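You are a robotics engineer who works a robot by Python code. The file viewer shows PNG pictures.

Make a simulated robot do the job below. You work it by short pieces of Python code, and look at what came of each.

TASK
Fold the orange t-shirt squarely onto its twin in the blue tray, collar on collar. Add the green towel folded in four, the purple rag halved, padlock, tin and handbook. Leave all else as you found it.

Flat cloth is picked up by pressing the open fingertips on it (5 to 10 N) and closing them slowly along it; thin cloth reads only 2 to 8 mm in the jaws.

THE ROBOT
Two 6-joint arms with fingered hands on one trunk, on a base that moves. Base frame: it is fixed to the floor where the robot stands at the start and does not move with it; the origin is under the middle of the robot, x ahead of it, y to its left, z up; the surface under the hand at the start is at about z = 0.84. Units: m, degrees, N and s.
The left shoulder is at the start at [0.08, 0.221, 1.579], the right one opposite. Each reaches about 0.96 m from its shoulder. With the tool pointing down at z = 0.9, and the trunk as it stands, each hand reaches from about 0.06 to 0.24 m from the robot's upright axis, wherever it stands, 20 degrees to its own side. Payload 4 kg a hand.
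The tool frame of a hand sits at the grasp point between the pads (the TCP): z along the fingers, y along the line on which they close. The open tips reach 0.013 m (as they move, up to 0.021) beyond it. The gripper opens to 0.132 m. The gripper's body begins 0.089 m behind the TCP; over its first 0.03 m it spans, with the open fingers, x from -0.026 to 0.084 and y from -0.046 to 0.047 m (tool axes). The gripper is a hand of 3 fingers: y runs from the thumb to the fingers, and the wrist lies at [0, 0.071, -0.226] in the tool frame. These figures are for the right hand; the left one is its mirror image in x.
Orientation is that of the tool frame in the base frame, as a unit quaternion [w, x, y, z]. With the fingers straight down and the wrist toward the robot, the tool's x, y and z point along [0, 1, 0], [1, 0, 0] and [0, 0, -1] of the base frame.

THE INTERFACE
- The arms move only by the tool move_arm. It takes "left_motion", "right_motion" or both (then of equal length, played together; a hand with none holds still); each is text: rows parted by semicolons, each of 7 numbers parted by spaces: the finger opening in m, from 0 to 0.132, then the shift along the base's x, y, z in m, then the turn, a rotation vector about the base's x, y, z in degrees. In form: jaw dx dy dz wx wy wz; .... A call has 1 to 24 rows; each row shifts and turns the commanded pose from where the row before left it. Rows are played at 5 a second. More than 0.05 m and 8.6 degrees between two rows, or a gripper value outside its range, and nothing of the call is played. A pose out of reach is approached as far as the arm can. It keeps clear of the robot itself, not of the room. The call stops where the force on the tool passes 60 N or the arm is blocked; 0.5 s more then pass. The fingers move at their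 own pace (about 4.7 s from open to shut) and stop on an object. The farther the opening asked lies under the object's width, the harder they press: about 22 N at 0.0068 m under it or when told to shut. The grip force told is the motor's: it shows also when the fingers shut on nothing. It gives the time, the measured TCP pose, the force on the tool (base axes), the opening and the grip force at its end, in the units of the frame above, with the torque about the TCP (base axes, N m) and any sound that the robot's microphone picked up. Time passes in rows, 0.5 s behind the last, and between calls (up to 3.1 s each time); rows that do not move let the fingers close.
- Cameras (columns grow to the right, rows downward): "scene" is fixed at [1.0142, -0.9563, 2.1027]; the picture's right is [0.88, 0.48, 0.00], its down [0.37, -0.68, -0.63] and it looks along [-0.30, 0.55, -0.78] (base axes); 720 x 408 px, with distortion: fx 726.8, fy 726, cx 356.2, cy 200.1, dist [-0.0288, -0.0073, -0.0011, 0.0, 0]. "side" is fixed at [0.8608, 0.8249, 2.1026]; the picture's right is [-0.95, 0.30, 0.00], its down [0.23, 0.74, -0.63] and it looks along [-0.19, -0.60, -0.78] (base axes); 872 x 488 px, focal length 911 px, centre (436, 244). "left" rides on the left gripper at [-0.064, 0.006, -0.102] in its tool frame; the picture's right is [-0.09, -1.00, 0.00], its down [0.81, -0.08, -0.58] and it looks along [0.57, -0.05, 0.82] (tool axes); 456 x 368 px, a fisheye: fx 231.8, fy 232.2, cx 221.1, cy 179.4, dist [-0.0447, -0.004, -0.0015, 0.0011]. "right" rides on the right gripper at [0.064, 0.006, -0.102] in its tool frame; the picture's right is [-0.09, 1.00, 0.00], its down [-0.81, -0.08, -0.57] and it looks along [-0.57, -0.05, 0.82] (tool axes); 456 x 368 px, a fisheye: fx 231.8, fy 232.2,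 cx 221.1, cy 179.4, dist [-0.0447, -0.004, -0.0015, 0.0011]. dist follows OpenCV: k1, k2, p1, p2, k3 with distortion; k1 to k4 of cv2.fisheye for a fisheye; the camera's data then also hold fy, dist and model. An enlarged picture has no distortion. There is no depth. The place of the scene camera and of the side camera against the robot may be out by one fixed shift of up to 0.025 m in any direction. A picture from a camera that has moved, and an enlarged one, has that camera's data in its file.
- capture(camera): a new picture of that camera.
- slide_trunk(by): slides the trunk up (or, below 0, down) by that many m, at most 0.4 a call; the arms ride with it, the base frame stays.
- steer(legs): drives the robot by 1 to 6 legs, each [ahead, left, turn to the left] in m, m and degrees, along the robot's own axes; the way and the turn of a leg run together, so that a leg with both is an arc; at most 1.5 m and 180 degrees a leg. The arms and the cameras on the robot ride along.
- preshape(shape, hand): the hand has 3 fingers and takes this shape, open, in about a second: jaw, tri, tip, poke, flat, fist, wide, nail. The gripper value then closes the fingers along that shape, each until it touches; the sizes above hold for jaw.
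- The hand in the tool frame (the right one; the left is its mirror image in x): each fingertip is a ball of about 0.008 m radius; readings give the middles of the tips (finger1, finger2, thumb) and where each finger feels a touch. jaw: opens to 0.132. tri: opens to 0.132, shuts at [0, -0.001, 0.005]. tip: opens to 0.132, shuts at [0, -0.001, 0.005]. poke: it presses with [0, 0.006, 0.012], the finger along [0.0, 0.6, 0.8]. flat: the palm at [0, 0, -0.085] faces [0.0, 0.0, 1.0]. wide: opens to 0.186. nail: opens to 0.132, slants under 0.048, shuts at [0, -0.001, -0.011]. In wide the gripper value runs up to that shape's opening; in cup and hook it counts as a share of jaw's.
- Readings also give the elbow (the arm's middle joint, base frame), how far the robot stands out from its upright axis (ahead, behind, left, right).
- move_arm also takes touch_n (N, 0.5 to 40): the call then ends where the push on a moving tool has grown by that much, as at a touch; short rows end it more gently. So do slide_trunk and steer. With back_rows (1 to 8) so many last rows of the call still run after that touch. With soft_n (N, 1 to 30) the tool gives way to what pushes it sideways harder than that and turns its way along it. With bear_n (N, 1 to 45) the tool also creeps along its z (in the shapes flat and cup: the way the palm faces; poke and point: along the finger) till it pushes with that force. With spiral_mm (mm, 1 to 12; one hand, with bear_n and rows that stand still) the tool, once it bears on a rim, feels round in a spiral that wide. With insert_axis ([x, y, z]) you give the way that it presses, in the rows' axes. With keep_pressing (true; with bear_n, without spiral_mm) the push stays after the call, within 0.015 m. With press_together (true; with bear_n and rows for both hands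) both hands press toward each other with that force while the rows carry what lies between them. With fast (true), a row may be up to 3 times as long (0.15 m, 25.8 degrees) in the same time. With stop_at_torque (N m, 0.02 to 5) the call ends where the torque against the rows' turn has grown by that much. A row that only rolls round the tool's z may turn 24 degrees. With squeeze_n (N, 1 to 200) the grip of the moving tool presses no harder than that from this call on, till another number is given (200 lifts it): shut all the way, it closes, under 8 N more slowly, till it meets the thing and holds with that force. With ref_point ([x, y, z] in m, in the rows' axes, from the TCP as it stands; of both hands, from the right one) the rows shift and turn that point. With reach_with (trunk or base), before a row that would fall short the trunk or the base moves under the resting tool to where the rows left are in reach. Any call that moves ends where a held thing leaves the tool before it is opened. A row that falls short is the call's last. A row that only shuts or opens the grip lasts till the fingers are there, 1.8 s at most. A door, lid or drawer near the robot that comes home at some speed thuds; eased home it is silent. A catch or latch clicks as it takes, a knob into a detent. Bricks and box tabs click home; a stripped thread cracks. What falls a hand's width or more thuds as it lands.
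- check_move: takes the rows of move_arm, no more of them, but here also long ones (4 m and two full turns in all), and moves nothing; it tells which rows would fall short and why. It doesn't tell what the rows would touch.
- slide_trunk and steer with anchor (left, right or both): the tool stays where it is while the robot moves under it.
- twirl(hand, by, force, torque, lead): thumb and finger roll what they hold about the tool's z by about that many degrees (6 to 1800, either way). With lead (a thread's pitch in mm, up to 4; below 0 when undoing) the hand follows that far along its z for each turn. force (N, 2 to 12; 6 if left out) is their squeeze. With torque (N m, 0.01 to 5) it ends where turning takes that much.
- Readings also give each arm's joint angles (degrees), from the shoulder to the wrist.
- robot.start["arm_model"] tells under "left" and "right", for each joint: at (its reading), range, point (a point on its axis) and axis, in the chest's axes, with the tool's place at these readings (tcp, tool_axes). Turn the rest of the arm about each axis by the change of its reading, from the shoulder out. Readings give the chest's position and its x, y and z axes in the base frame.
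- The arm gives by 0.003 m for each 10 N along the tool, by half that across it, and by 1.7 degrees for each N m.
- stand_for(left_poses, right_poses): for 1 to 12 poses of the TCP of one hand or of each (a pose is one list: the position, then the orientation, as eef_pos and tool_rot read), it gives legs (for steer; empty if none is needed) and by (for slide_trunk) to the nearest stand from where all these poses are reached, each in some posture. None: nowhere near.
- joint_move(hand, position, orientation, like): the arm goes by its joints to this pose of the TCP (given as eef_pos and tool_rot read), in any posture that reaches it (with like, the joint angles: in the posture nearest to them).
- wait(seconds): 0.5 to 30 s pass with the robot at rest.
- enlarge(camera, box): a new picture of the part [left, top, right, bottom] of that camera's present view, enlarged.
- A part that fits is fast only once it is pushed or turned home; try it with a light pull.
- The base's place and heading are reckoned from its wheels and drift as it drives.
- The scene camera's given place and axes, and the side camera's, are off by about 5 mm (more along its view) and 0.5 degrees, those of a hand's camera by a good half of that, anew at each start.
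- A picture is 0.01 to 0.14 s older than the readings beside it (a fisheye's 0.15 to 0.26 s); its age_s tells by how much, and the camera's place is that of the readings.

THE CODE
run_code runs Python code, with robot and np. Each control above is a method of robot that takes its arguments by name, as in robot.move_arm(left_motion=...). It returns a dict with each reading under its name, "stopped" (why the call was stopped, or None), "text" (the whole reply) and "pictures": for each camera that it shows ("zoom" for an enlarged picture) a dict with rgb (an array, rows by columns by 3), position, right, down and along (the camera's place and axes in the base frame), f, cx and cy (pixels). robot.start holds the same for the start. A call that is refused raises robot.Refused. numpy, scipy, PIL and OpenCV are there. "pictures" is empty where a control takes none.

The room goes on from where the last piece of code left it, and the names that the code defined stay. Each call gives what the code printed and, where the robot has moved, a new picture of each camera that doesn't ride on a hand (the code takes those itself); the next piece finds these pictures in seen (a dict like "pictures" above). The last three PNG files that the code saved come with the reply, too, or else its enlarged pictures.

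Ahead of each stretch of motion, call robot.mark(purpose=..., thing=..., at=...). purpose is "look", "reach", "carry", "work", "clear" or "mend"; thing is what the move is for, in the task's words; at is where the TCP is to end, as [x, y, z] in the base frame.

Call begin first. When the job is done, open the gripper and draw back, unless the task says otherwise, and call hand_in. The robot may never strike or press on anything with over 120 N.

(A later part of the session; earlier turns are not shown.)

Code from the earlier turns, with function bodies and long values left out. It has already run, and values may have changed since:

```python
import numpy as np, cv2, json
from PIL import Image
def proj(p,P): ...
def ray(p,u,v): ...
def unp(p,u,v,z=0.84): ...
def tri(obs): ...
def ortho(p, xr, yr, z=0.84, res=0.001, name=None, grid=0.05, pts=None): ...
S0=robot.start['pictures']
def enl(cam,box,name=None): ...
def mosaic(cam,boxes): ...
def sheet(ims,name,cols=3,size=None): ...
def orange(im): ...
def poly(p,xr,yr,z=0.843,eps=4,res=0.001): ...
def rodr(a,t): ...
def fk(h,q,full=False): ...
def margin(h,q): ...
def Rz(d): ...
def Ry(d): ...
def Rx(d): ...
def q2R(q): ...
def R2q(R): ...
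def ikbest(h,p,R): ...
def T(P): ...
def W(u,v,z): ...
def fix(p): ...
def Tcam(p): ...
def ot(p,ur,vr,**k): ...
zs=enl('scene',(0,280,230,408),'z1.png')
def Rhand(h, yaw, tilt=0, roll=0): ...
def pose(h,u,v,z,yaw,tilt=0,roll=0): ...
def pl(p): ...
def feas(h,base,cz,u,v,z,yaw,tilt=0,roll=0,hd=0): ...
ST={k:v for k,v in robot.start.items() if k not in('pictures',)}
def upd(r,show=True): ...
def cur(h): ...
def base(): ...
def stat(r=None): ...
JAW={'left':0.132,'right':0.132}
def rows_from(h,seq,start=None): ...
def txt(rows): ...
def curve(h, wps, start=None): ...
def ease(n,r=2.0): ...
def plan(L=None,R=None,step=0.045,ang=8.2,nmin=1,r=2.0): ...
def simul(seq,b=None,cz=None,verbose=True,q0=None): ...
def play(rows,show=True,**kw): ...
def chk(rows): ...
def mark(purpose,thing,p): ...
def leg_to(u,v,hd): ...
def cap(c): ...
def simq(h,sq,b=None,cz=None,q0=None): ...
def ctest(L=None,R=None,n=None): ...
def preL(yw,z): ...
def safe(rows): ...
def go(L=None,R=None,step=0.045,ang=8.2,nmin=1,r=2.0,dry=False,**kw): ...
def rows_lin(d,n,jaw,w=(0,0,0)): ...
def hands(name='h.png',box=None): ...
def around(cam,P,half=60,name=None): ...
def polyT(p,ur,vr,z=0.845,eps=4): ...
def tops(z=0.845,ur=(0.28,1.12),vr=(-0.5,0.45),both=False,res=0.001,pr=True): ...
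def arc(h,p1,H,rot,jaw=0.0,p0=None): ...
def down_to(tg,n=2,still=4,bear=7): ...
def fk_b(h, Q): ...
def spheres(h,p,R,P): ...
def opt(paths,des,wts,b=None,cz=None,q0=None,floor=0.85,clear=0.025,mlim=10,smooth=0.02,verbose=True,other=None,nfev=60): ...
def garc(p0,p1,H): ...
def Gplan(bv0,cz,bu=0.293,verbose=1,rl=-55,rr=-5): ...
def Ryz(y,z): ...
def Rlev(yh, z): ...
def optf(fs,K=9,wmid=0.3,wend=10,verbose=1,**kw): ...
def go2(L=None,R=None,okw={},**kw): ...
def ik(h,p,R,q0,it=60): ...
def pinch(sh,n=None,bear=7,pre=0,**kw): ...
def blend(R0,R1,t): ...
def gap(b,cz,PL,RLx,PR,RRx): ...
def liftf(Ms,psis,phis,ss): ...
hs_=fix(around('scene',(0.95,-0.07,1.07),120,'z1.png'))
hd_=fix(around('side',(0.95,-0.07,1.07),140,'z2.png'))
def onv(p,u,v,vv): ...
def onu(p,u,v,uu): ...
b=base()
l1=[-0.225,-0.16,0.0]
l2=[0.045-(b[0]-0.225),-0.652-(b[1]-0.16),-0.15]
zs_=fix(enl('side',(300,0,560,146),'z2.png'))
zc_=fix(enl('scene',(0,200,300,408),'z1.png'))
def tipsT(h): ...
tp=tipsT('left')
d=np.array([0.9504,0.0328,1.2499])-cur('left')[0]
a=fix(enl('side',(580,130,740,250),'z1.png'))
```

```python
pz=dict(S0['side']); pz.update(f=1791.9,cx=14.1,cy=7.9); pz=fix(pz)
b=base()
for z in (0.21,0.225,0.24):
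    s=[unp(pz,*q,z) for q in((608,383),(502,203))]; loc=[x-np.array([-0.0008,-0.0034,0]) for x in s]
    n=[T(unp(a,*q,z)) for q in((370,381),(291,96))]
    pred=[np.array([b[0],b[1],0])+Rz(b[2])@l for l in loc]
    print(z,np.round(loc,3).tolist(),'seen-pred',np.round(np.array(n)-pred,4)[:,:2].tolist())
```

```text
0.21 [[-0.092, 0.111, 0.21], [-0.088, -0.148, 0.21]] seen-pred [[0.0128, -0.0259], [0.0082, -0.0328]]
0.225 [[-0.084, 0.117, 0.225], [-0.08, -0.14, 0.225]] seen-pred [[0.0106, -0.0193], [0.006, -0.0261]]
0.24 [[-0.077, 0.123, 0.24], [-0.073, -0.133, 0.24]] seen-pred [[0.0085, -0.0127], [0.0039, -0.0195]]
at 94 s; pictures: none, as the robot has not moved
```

```python
VC=-0.637
wp=[(0.732,1.185,78,0.15),(0.722,1.138,76,0.26),(0.65,1.108,73,0.42),(0.54,1.01,68,0.72),(0.445,0.928,62,1.0)]
L=[((u,VC+0.105,z),Rhand('left',0,t),0.0,s) for u,z,t,s in wp]
R=[((u,VC-0.105,z),Rhand('right',0,t),0.0,s) for u,z,t,s in wp]
mark('carry','orange t-shirt',(0.42,VC+0.105,0.91))
go(L,R,step=0.026)
zs_=fix(enl('side',(300,0,560,146),'z2.png')); zc_=fix(enl('scene',(0,240,240,408),'z1.png'))
hands()
```

```text
sim left: n=24 margin 30 err 0.0000 maxstep 4 end [-37 -25  99 -15 -57  43]
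  sim right: n=24 margin 30 err 0.0000 maxstep 4 end [-36 -25  99 -15 -57  43]
L [ 0.444  -0.5328  0.9285] y [ 0.47 -0.    0.88] z [ 0.88 -0.   -0.47] w 0.0146 g 21.9 F [ 1.6 -2.2 -2.1] q [-38 -26 100 -16 -57  44]
R [ 0.4446 -0.743   0.9287] y [ 0.47 -0.    0.88] z [ 0.88 -0.   -0.47] w 0.0152 g 22.6 F [ 0.3  1.4 -3.4] q [-38 -26 100 -16 -57  45]
base [ 0.047 -0.638  0.25 ] chest z 1.5801 t 99.3
at 100 s; pictures: scene, side, z2.png, z1.png, h.png
```

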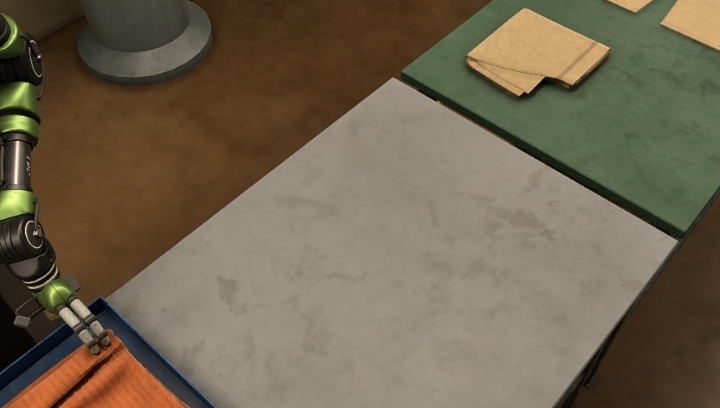

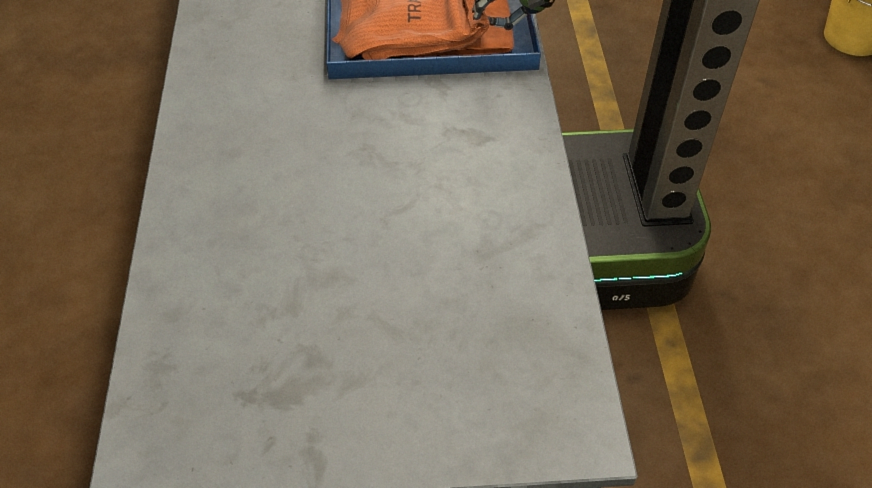

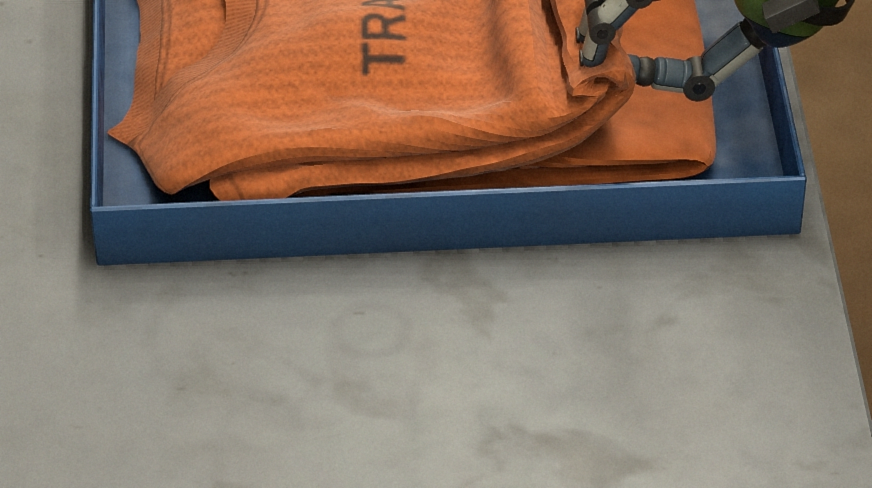

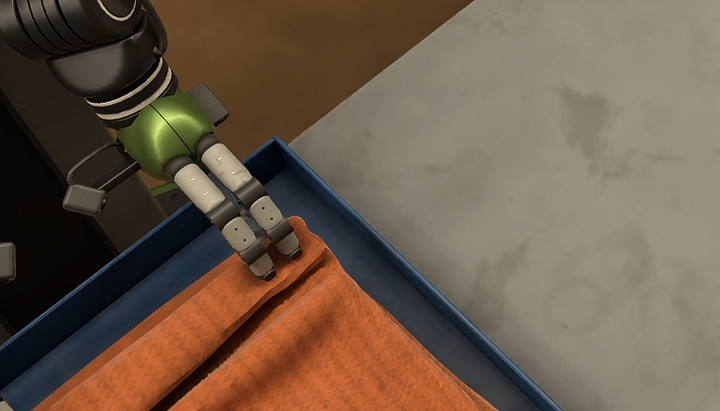

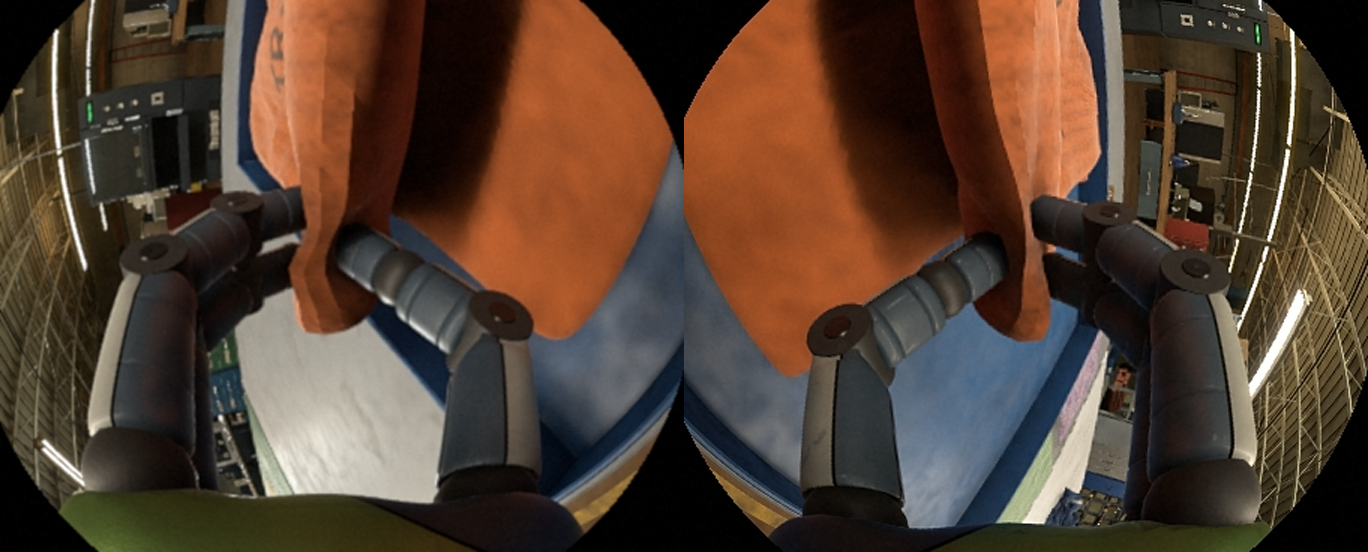

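```python
L3=cap('left'); R3=cap('right')
a=ot(L3,(0.3,0.6),(-0.66,-0.42),z=0.858,res=0.0005,name='o1.png'); b_=ot(R3,(0.3,0.6),(-0.86,-0.62),z=0.858,res=0.0005,name='o2.png')
sheet([np.array(Image.open('o1.png')),np.array(Image.open('o2.png'))],'s.png',cols=2)
print('packet ends', np.round(onu(L3,325/1.5,333/1.5,0.44),3), np.round(onu(R3,(1035-684)/1.5,341/1.5,0.44),3))
print('tip',T(unp(zs_,108,132,0.855)),'shoulder',T(unp(zs_,168,194,0.865)))
```

```text
packet ends [ 0.44  -0.497  0.929] [ 0.44  -0.779  0.937]
tip [ 0.75503637 -0.57934604  0.855     ] shoulder [ 0.71642313 -0.50336866  0.865     ]
at 103 s; pictures: o1.png, o2.png, s.png
```

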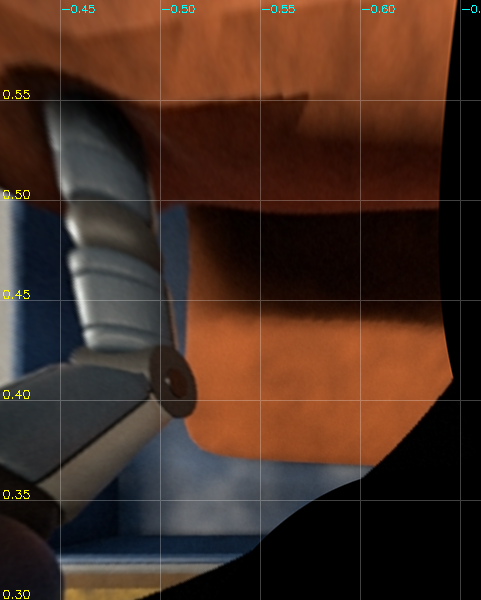

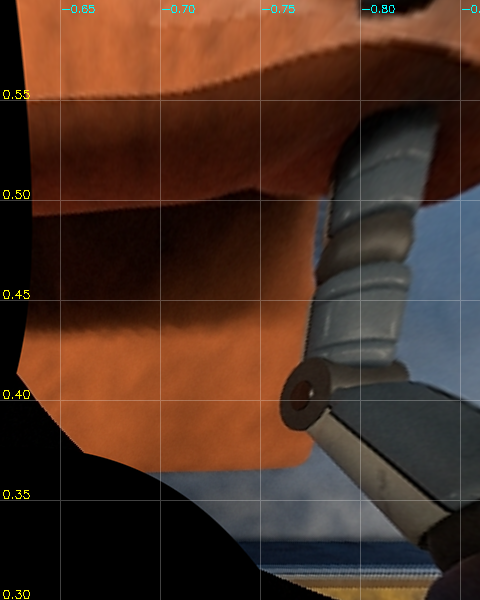

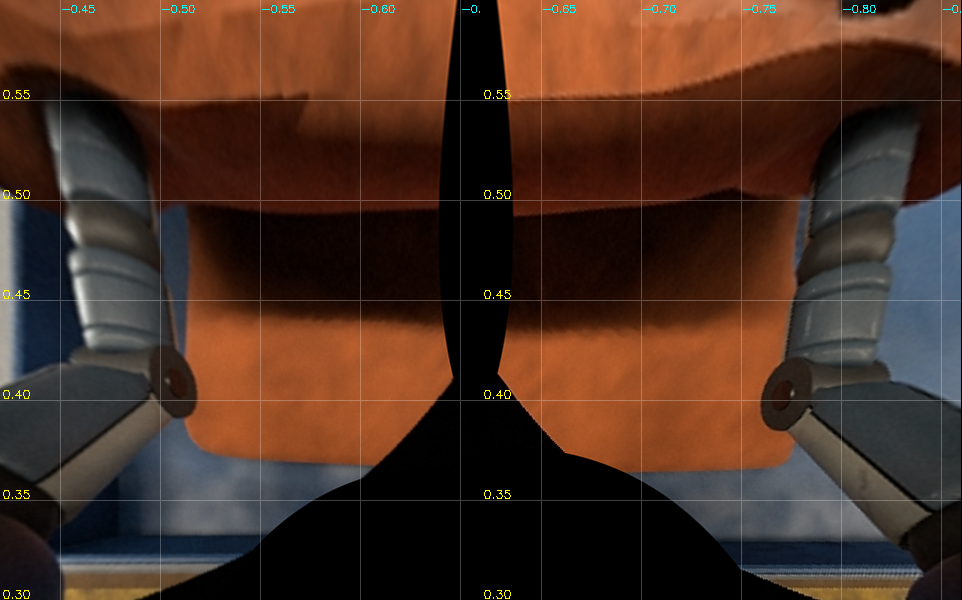

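```python
p,R=cur('left')
for vv in (-0.535,-0.545):
    k=onv(zs_,698,87,vv); t=onv(zs_,640,70,vv); print('knuckle',np.round(k,3),'tip',np.round(t,3),'diff in tool',np.round(R.T@(k-t),3))
print(ST['left_fingertips'])
VC=-0.643
mark('carry','orange t-shirt',(0.40,VC+0.105,0.925))
go([((0.400,VC+0.105,0.924),Rhand('left',0,56),0.0)],[((0.400,VC-0.105,0.924),Rhand('right',0,56),0.0)],step=0.014)
zs_=fix(enl('side',(300,0,560,146),'z2.png'))
hands()
```

```text
knuckle [ 0.382 -0.535  0.905] tip [ 0.42  -0.535  0.92 ] diff in tool [-0.    -0.031 -0.026]
knuckle [ 0.381 -0.545  0.898] tip [ 0.418 -0.545  0.913] diff in tool [-0.    -0.031 -0.026]
[[-0.0129, 0.0129, 0.0038], [0.0116, 0.0132, 0.0045], [0.0002, -0.0095, 0.0016]]
  sim left: n=6 margin 38 err 0.0001 maxstep 2 end [-43 -28 103 -12 -64  47]
  sim right: n=6 margin 37 err 0.0001 maxstep 1 end [-40 -29 104 -11 -63  45]
L [ 0.3999 -0.5379  0.9244] y [ 0.56 -0.    0.83] z [ 0.83  0.   -0.56] w 0.0146 g 21.8 F [ 1.2 -1.7 -1.7] q [-44 -28 104 -12 -65  48]
R [ 0.3993 -0.7477  0.9235] y [ 0.56 -0.    0.83] z [ 0.83  0.   -0.56] w 0.0152 g 22.5 F [ 0.3  0.7 -3.3] q [-41 -30 105 -12 -63  46]
base [ 0.047 -0.638  0.25 ] chest z 1.5801 t 105.4
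at 106 s; pictures: scene, side, z2.png, h.png
```

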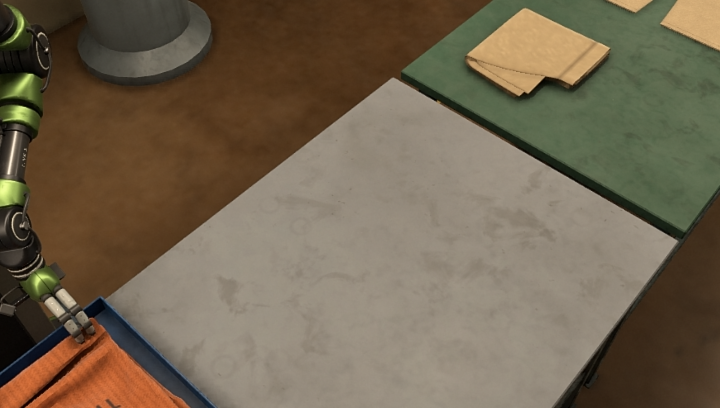

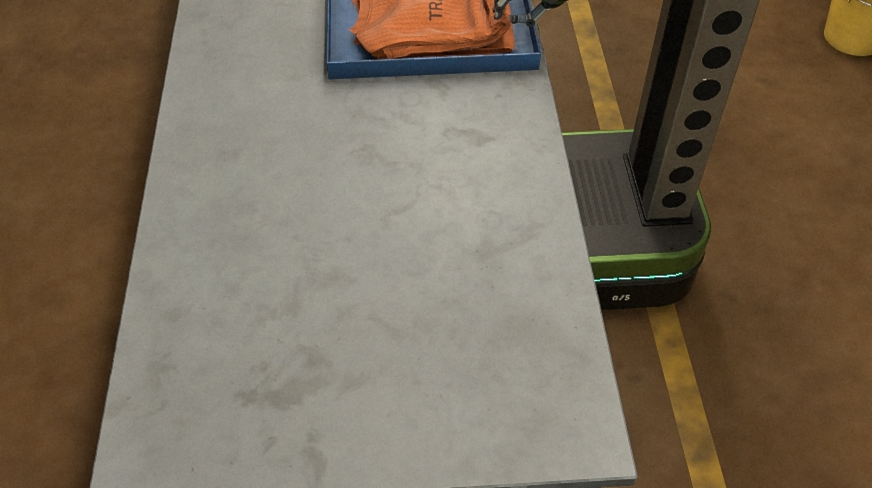

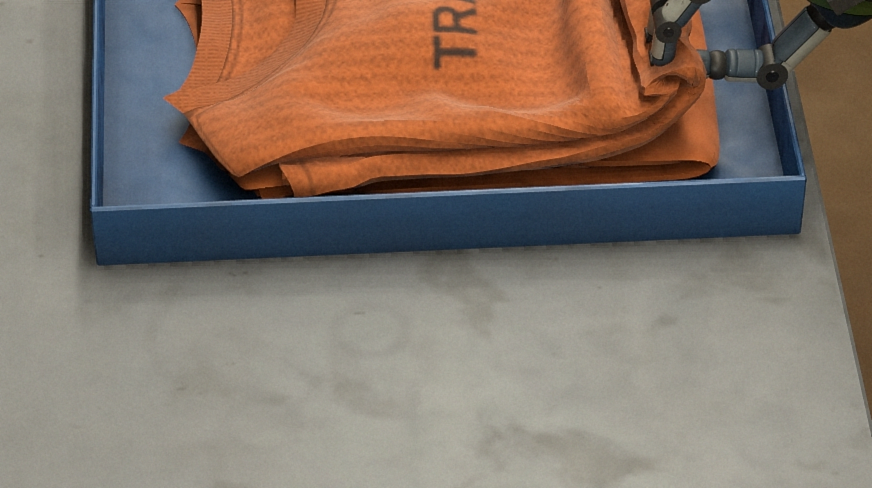

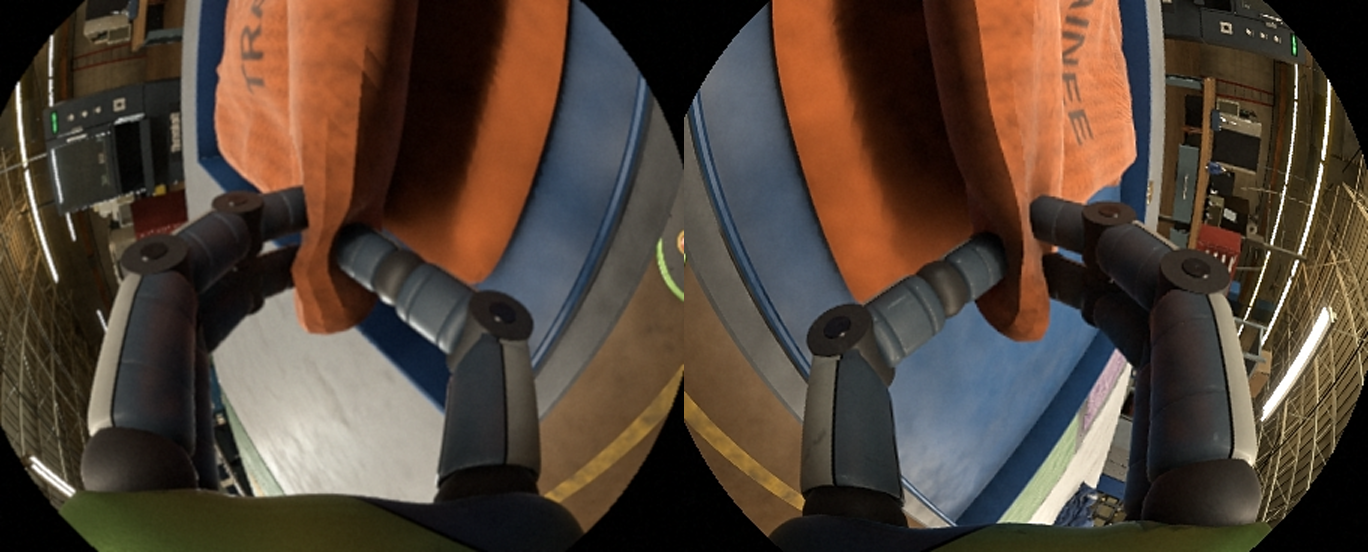

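```python
mark('clear','orange t-shirt',(0.32,VC+0.105,0.97))
js=np.linspace(0.016,0.040,5)[1:]
rr=np.vstack([rows_lin((-0.004,0,0.005),4,js),rows_lin((-0.05,0,0.004),5,0.040),rows_lin((-0.02,0,0.05),3,0.045)])
if safe({'left':rr,'right':rr}):
    play({'left':rr,'right':rr})
    zs_=fix(enl('side',(300,0,560,146),'z2.png')); zc_=fix(enl('scene',(0,240,240,408),'z1.png'))
    hands()
```

```text
L [ 0.3263 -0.5384  0.9824] y [0.56 0.   0.83] z [ 0.83  0.   -0.56] w 0.045 g 0.1 F [ 0.3 -2.2 -2.6] q [-67 -38 118 -15 -75  70]
R [ 0.3262 -0.7484  0.9825] y [ 0.56 -0.    0.83] z [ 0.83  0.   -0.56] w 0.0431 g 0.0 F [-1. -0. -3.] q [-65 -40 119 -15 -73  68]
base [ 0.047 -0.638  0.25 ] chest z 1.5801 t 109.9
at 110 s; pictures: scene, side, z2.png, z1.png, h.png
```

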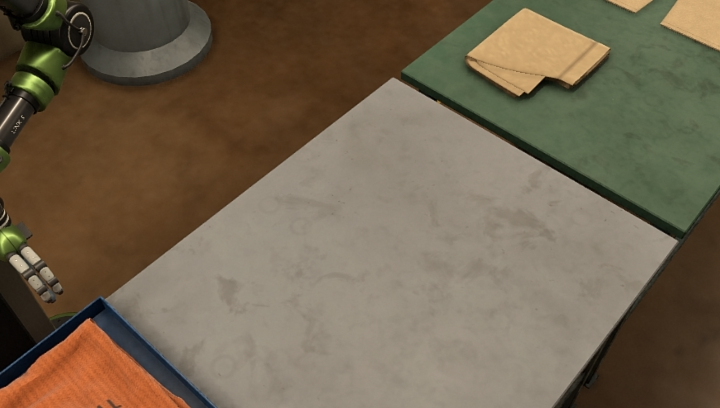

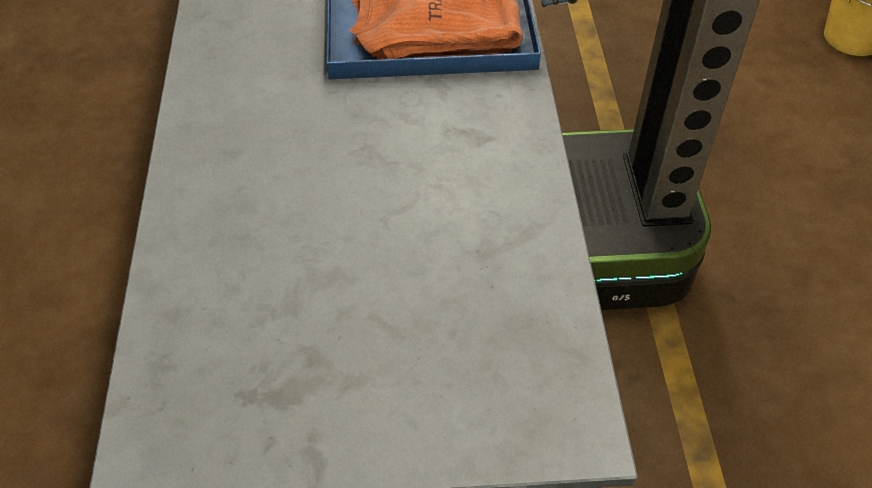

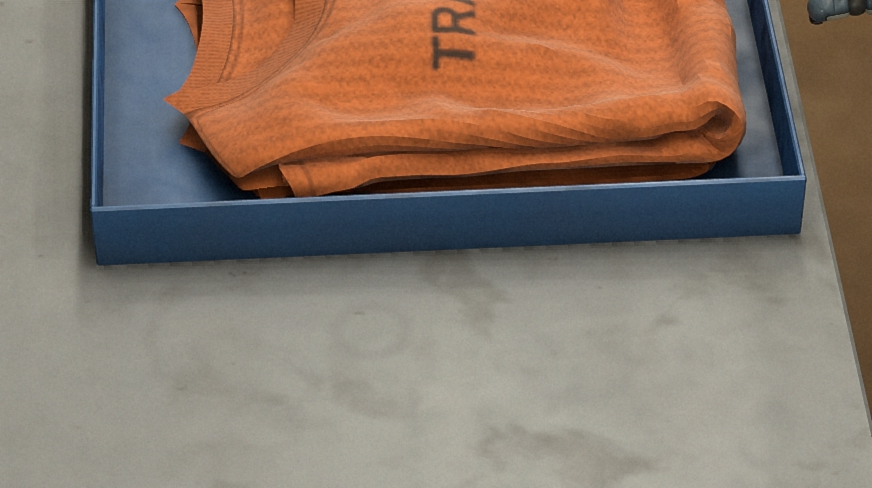

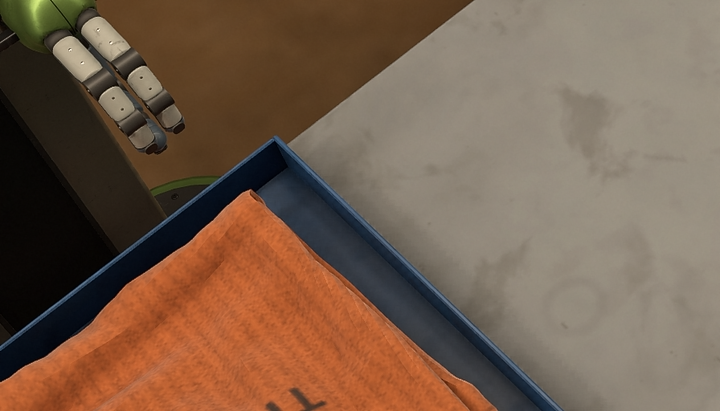

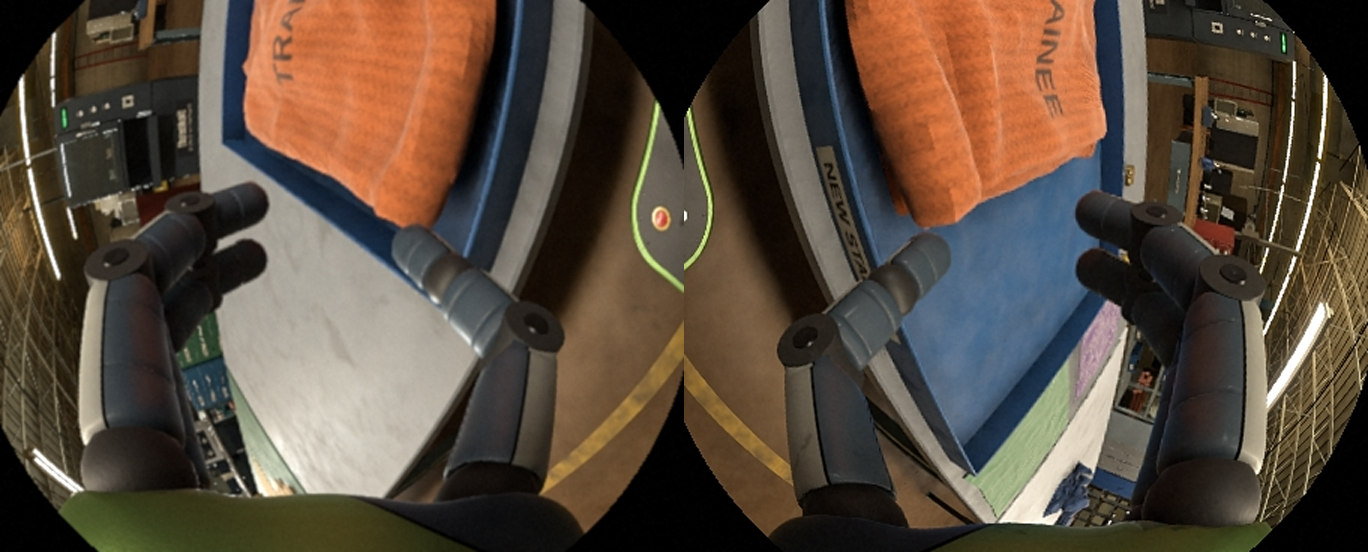

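```python
R4=cap('right'); L4=cap('left')
a=enl('right',(170,180,320,360)); b_=enl('right',(60,220,220,360)); c_=enl('right',(60,80,160,220)); d_=enl('left',(220,220,340,350))
sheet([cv2.resize(x['rgb'],None,fx=1.5,fy=1.5,interpolation=cv2.INTER_CUBIC) for x in(a,b_,c_,d_)],'s.png',cols=2)
ot(a,(0.25,1.2),(-2.2,-0.9),z=0.842,res=0.0012,name='o1.png',grid=0.1);
A4,B4=a,b_
```

```text
at 110 s; pictures: s.png, o1.png
```

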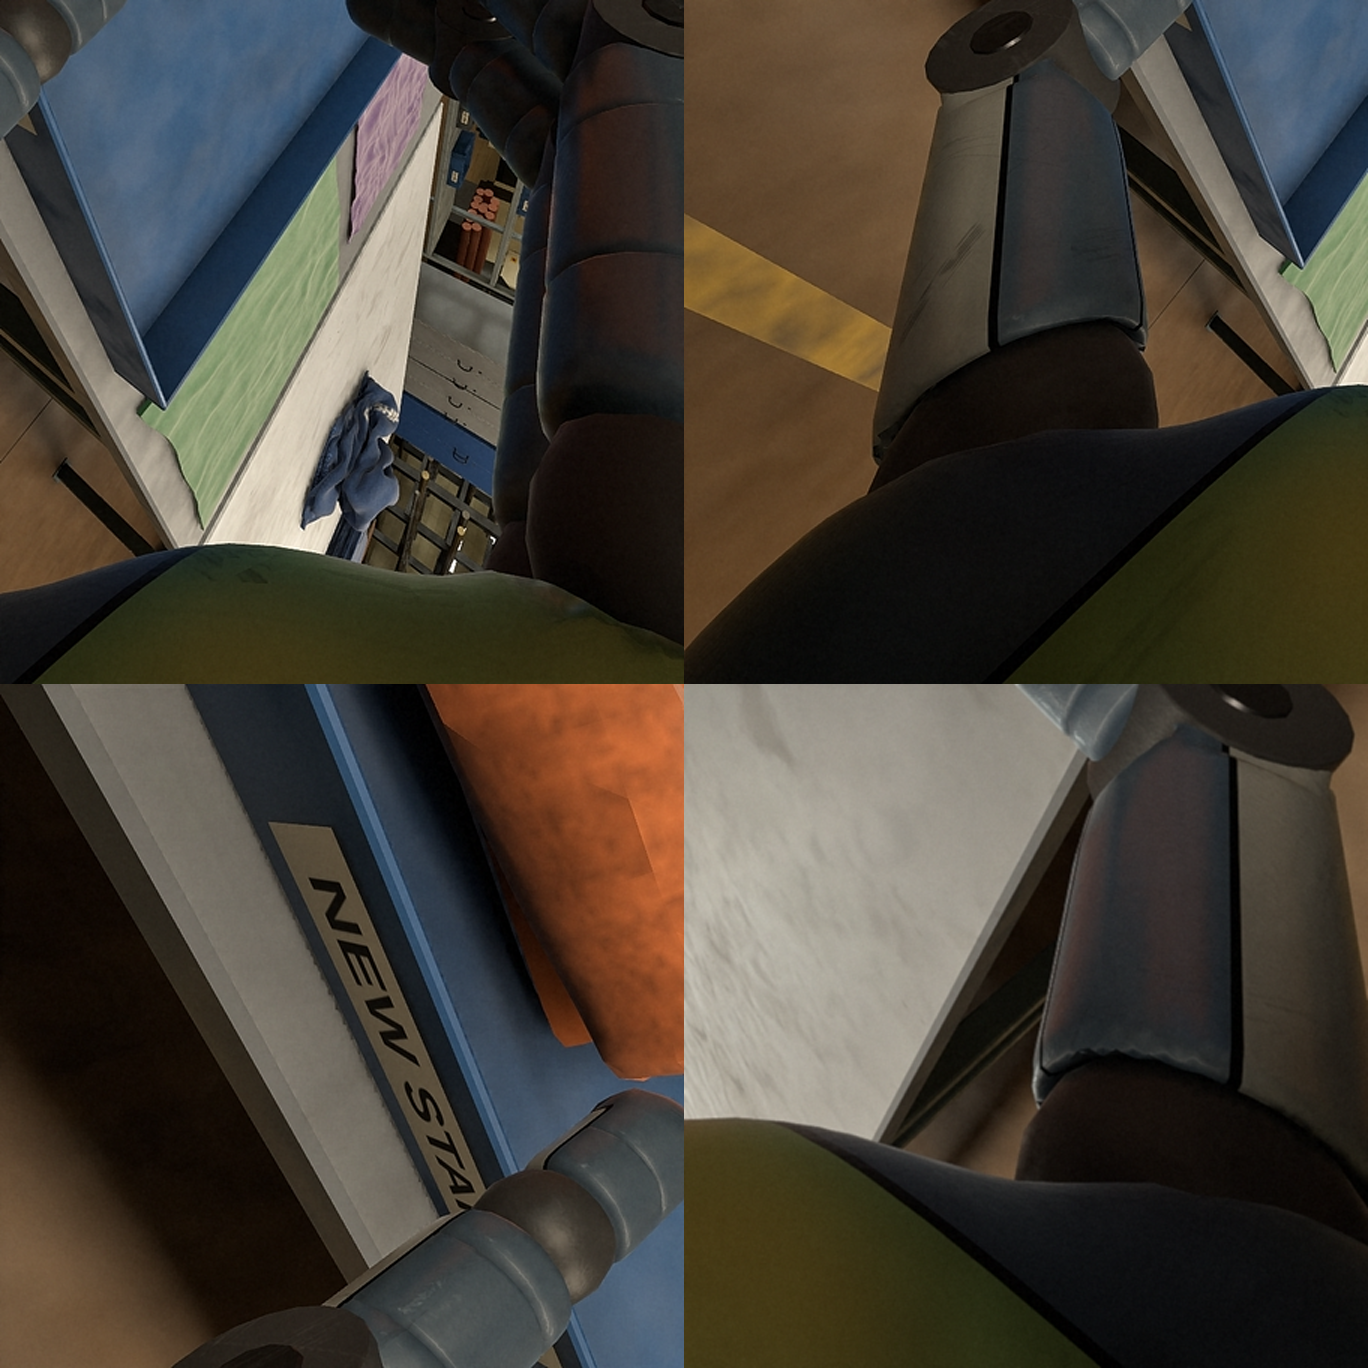

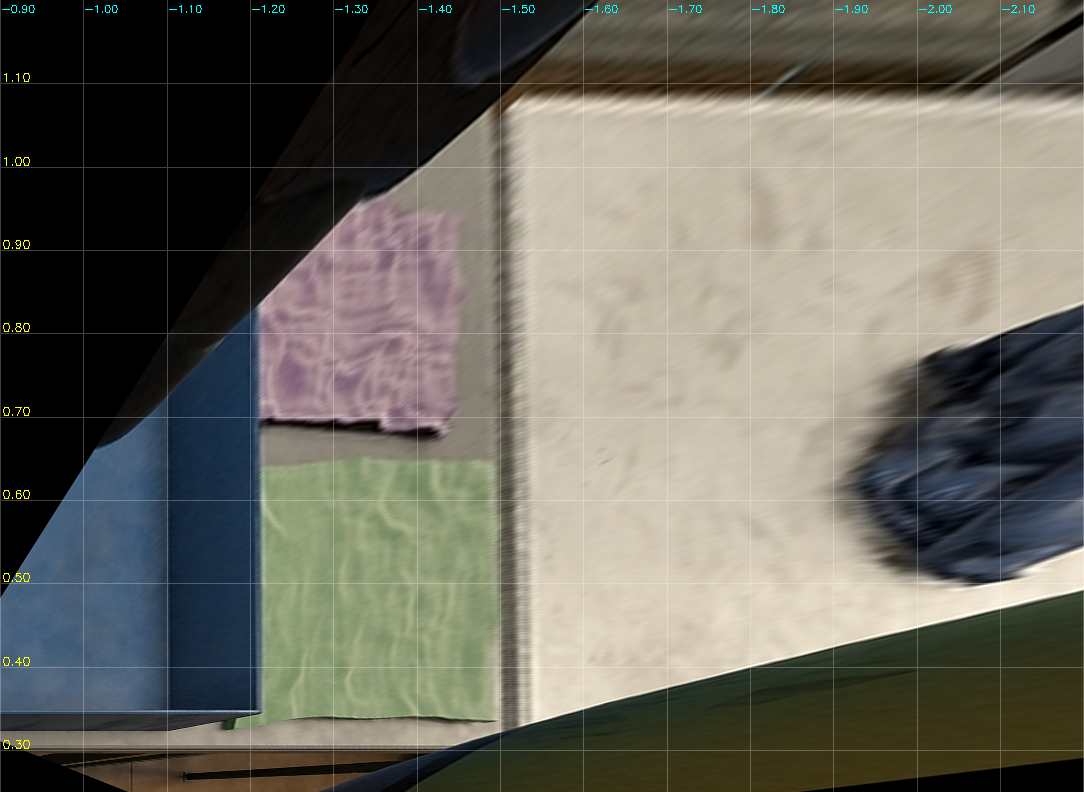

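```python
print('foot',T(unp(A4,60/1.5,470/1.5,0.0)))
for q in ((0,325),(85,415),(0,345),(95,435)):
    print(q,[np.round(onv(A4,q[0]/1.5,q[1]/1.5,vv),3).tolist() for vv in(-1.42,-1.47)])
print([np.round(onv(d_,q[0]/1.5,q[1]/1.5,0.37),3).tolist() for q in((900-684,1120-684),(1040-684,1010-684),(1050-684,950-684))])
q0={'left':[0,0,0,90,-40,-80,-100],'right':[0,0,0,90,40,-80,100]}
q0={'left':[0,10,0,90,-36,-80,-100],'right':[0,10,0,90,36,-80,100]}
for h in q0:
    print(h,feas(h,(0,0),1.45,0.5,0.1 if h=='left' else -0.1,0.86,90))
q0={'left':[0,10,0,90,36,-80,-100],'right':[0,10,0,90,36,-80,100]}
```

```text
foot [ 0.35614402 -2.94683012  0.        ]
(0, 325) [[0.342, -1.42, 0.522], [0.348, -1.47, 0.487]]
(85, 415) [[0.332, -1.42, 0.69], [0.337, -1.47, 0.666]]
(0, 345) [[0.327, -1.42, 0.543], [0.332, -1.47, 0.509]]
(95, 435) [[0.324, -1.42, 0.714], [0.33, -1.47, 0.692]]
[[0.346, 0.37, 0.652], [0.331, 0.37, 0.415], [0.372, 0.37, 0.339]]
left (24, [-7, 7, 90, 40, -91, 100])
right (24, [-7, 7, 90, 40, -91, 99])
at 110 s; pictures: none, as the robot has not moved
```

```python
print('base front',T(unp(L4,632/1.5,215/1.5,0.25))-np.array([base()[0],base()[1],0]))
b=base(); BT=(-0.01,-1.29); dz=0.13
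tL=np.array([0.630,-1.33]); tR=np.array([0.352,-1.33]); off=np.array([b[0]-BT[0],b[1]-BT[1]])
L=[((0.52,-0.58,1.03),Rhand('left',45,35),0.042,0.5),((*(tL+off),0.915+dz),Rhand('left',90,3),0.042,1)]
R=[((0.36,-0.76,1.02),Rhand('right',50,30),0.042,0.5),((*(tR+off),0.915+dz),Rhand('right',90,0),0.042,1)]
mark('reach','green towel',(*tL,0.915))
go2(L,R,okw=dict(mlim=6,verbose=1))
L5=cap('left'); R5=cap('right')
ot(L5,(0.28,0.85),(-1.15,-0.4),z=0.885,res=0.0008,name='o1.png');
hands()
```

```text
base front [0.21947033 0.16725026 0.25      ]
cost 0.18 {'leftvel': 0.07, 'rightvel': 0.07} gap 0.026
  sim left: n=16 margin 22 err 0.0001 maxstep 9 end [-19  34  58  38 -78 105]
  sim right: n=16 margin 19 err 0.0001 maxstep 8 end [-21 -11 118  37 -90 117]
L [ 0.6872 -0.6777  1.0448] y [-0.    1.    0.01] z [ 0.05  0.01 -1.  ] w 0.0425 g 0.0 F [-0.3 -0.3 -0.6] q [-20  33  61  37 -79 106]
R [ 0.41   -0.6776  1.0441] y [ 0. -1.  0.] z [ 0.  0. -1.] w 0.0415 g 0.0 F [ 0.3 -0.  -0.1] q [-21 -12 119  37 -90 117]
base [ 0.047 -0.638  0.25 ] chest z 1.5801 t 114.4
at 114 s; pictures: scene, side, o1.png, h.png
```

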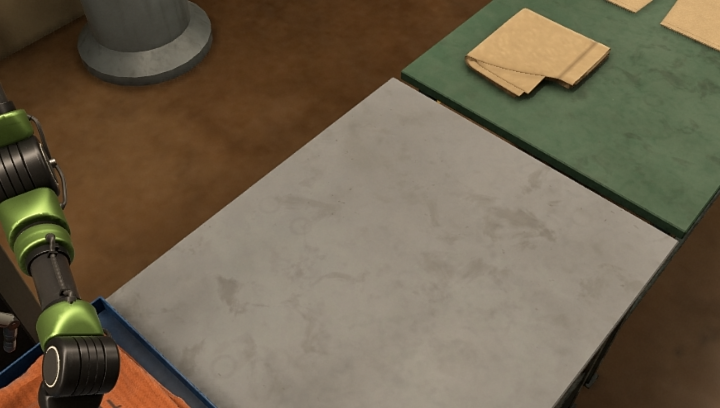

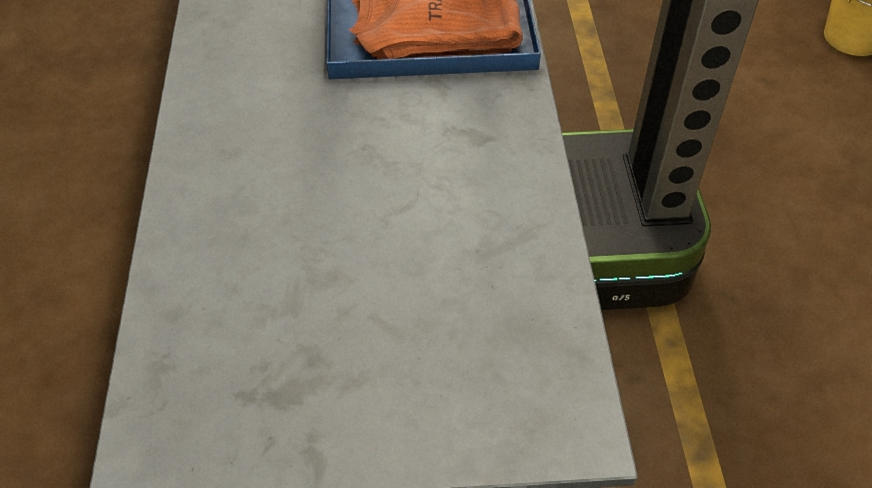

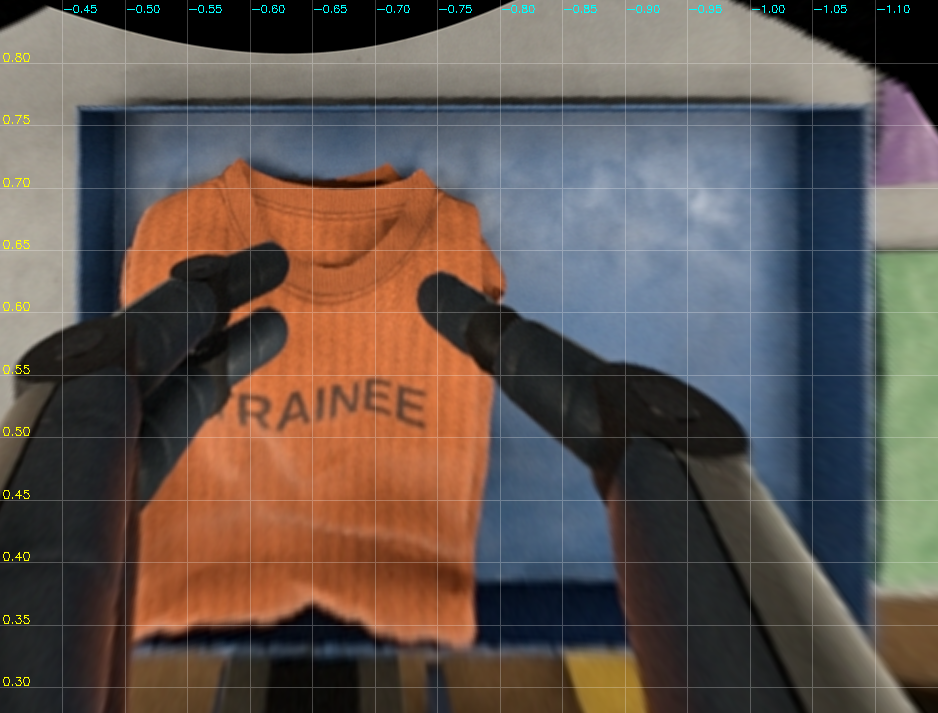

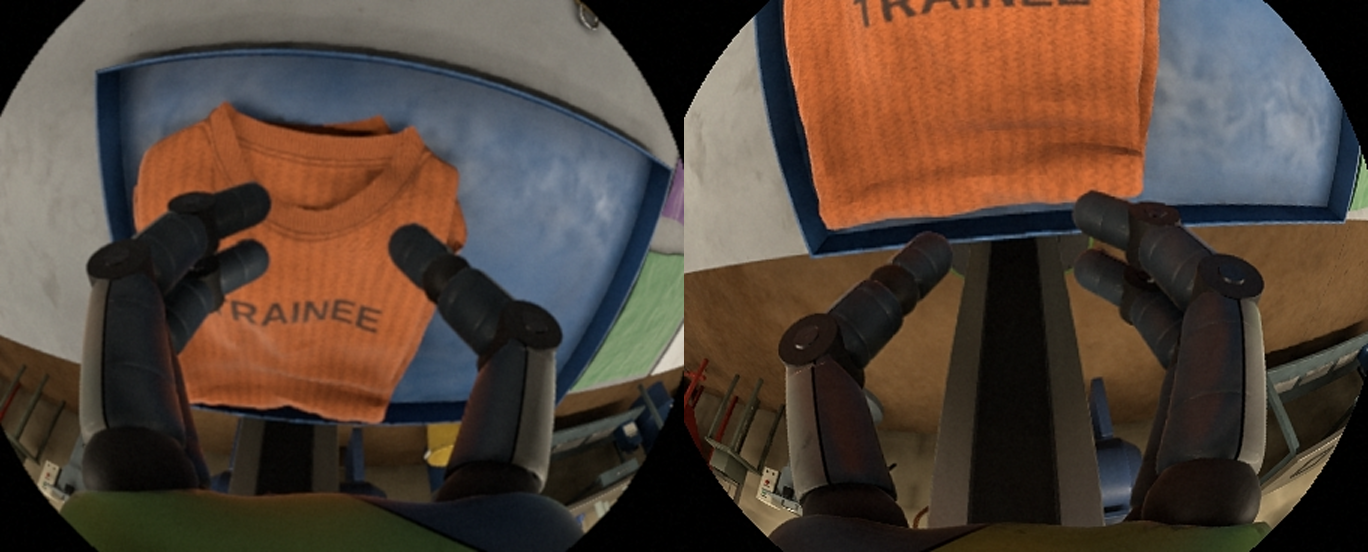

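```python
lg=leg_to(BT[0],BT[1]-0.012,0)
r=upd(robot.steer(legs=[lg]),False); print(r['stopped'])
L6=cap('left'); R6=cap('right'); ZL6=enl('left',(60,20,400,340))
if not r['stopped']:
    upd(robot.slide_trunk(by=-dz))
    L7=cap('left'); R7=cap('right')
    ot(L6,(0.25,0.85),(-1.65,-1.0),z=0.842,res=0.0008,name='o1.png');
    ot(L7,(0.45,0.8),(-1.55,-1.1),z=0.842,res=0.0006,name='o2.png');
    ot(R7,(0.2,0.55),(-1.55,-1.1),z=0.842,res=0.0006,name='o3.png');
```

```text
None
L [ 0.6302 -1.3215  0.9157] y [-0.01  1.    0.01] z [ 0.05  0.01 -1.  ] w 0.0425 g 0.0 F [ 0.2 -0.4  0.3] q [-20  33  61  37 -79 106]
R [ 0.3528 -1.324   0.9152] y [ 0.01 -1.    0.  ] z [ 0.  0. -1.] w 0.0415 g 0.0 F [ 0.2 -0.3  0.4] q [-21 -12 119  37 -90 117]
base [-0.01  -1.289  0.55 ] chest z 1.4498 t 120.8
at 121 s; pictures: scene, side, o1.png, o2.png, o3.png
```

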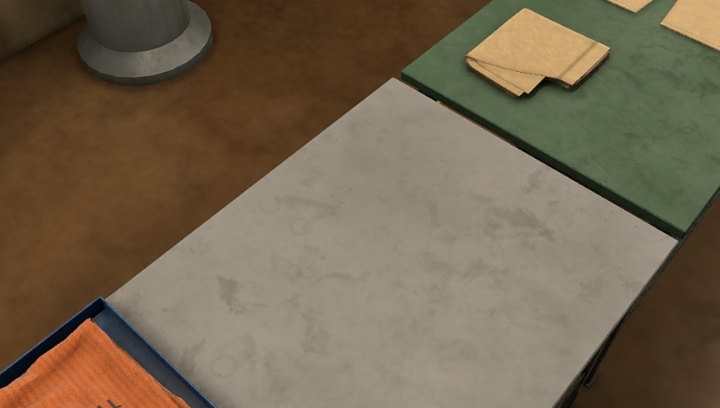

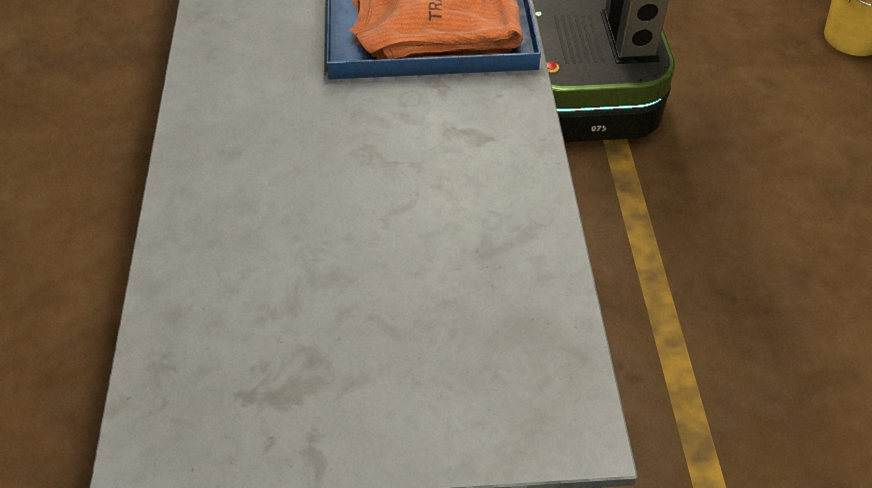

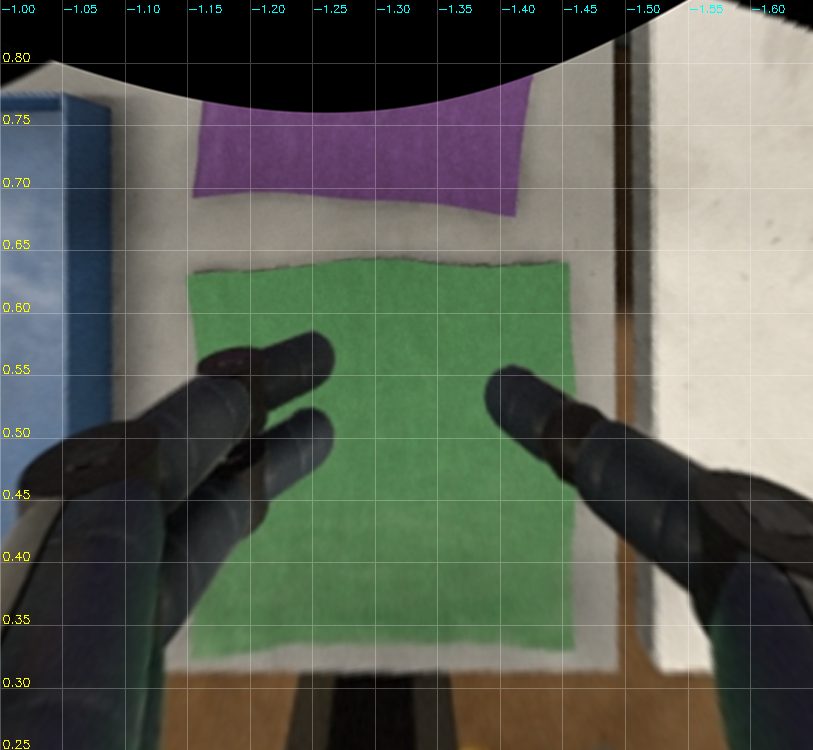

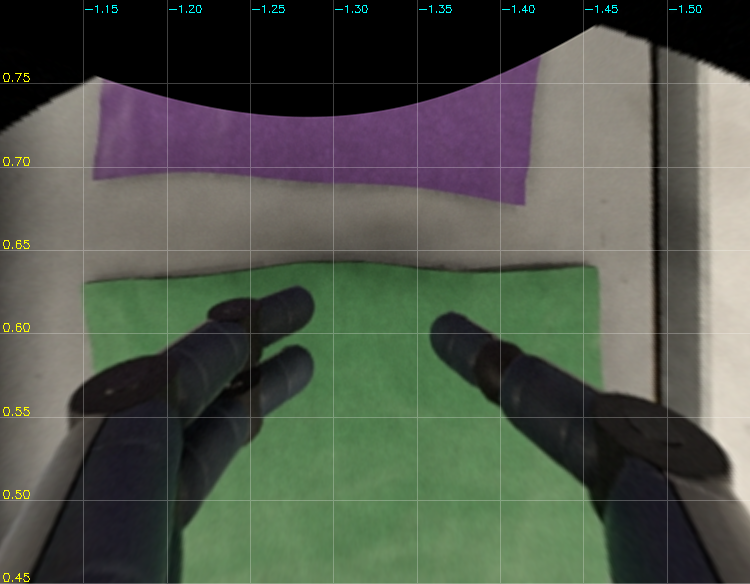

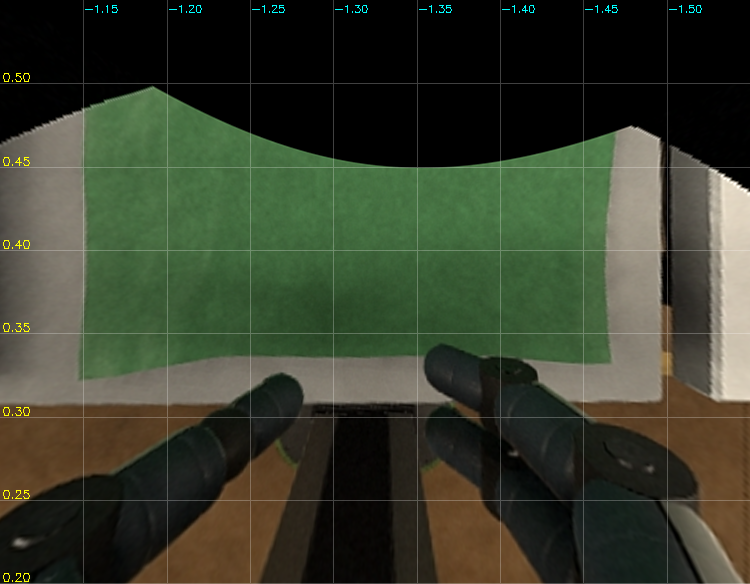

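```python
def press_pinch(tg,Rs=None,bear=7,sh=None,zpre=0.859,still=4,what='',jaw=None):
    W_={h:[((p[0],p[1],zpre),cur(h)[1] if Rs is None else Rs[h],jaw or JAW[h])] for h,p in tg.items()}
    p0=next(iter(tg.values())); mark('reach',what,(p0[0],p0[1],0.854))
    go(W_.get('left'),W_.get('right'),step=0.03,show=False)
    r=play({h:rows_lin((0,0,0),still,JAW[h]) for h in tg},bear_n=bear)
    if all(ST[h+'_contact_force'][2]>2.5 for h in tg):
        mark('work',what,(p0[0],p0[1],0.853))
        return pinch(sh or {h:(0,0) for h in tg},bear=bear,pre=1)
    print('NO TOUCH YET')
press_pinch({'left':(0.622,-1.3045),'right':(0.357,-1.307)},Rs={'left':Rhand('left',90,2),'right':Rhand('right',90,0)},what='green towel')
hands()
```

```text
sim left: n=2 margin 39 err 0.0001 maxstep 7 end [-17  34  50  39 -73  98]
  sim right: n=2 margin 29 err 0.0000 maxstep 6 end [-24 -10 108  36 -81 114]
L [ 0.6225 -1.3046  0.8573] y [-0.  1.  0.] z [ 0.04  0.   -1.  ] w 0.0418 g 0.1 F [-1.6  1.3  7.5] q [-18  33  52  39 -73  99]
R [ 0.357  -1.3063  0.8566] y [ 0. -1.  0.] z [ 0. -0. -1.] w 0.0437 g 0.0 F [ 0.4 -1.7  5.3] q [-24 -11 108  36 -80 114]
base [-0.01  -1.289  0.55 ] chest z 1.4499 t 123.5
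L [ 0.6228 -1.3048  0.8556] y [-0.  1. -0.] z [ 0.04 -0.   -1.  ] w 0.0109 g 22.0 F [-0.5  0.5  6. ] q [-18  33  51  39 -73  98]
R [ 0.357  -1.3064  0.8541] y [ 0. -1.  0.] z [ 0.  0. -1.] w 0.0077 g 21.7 F [ 1.  -1.6  6.8] q [-24 -11 108  36 -80 114]
base [-0.01  -1.289  0.55 ] chest z 1.4499 t 128.8
at 129 s; pictures: scene, side, h.png
```

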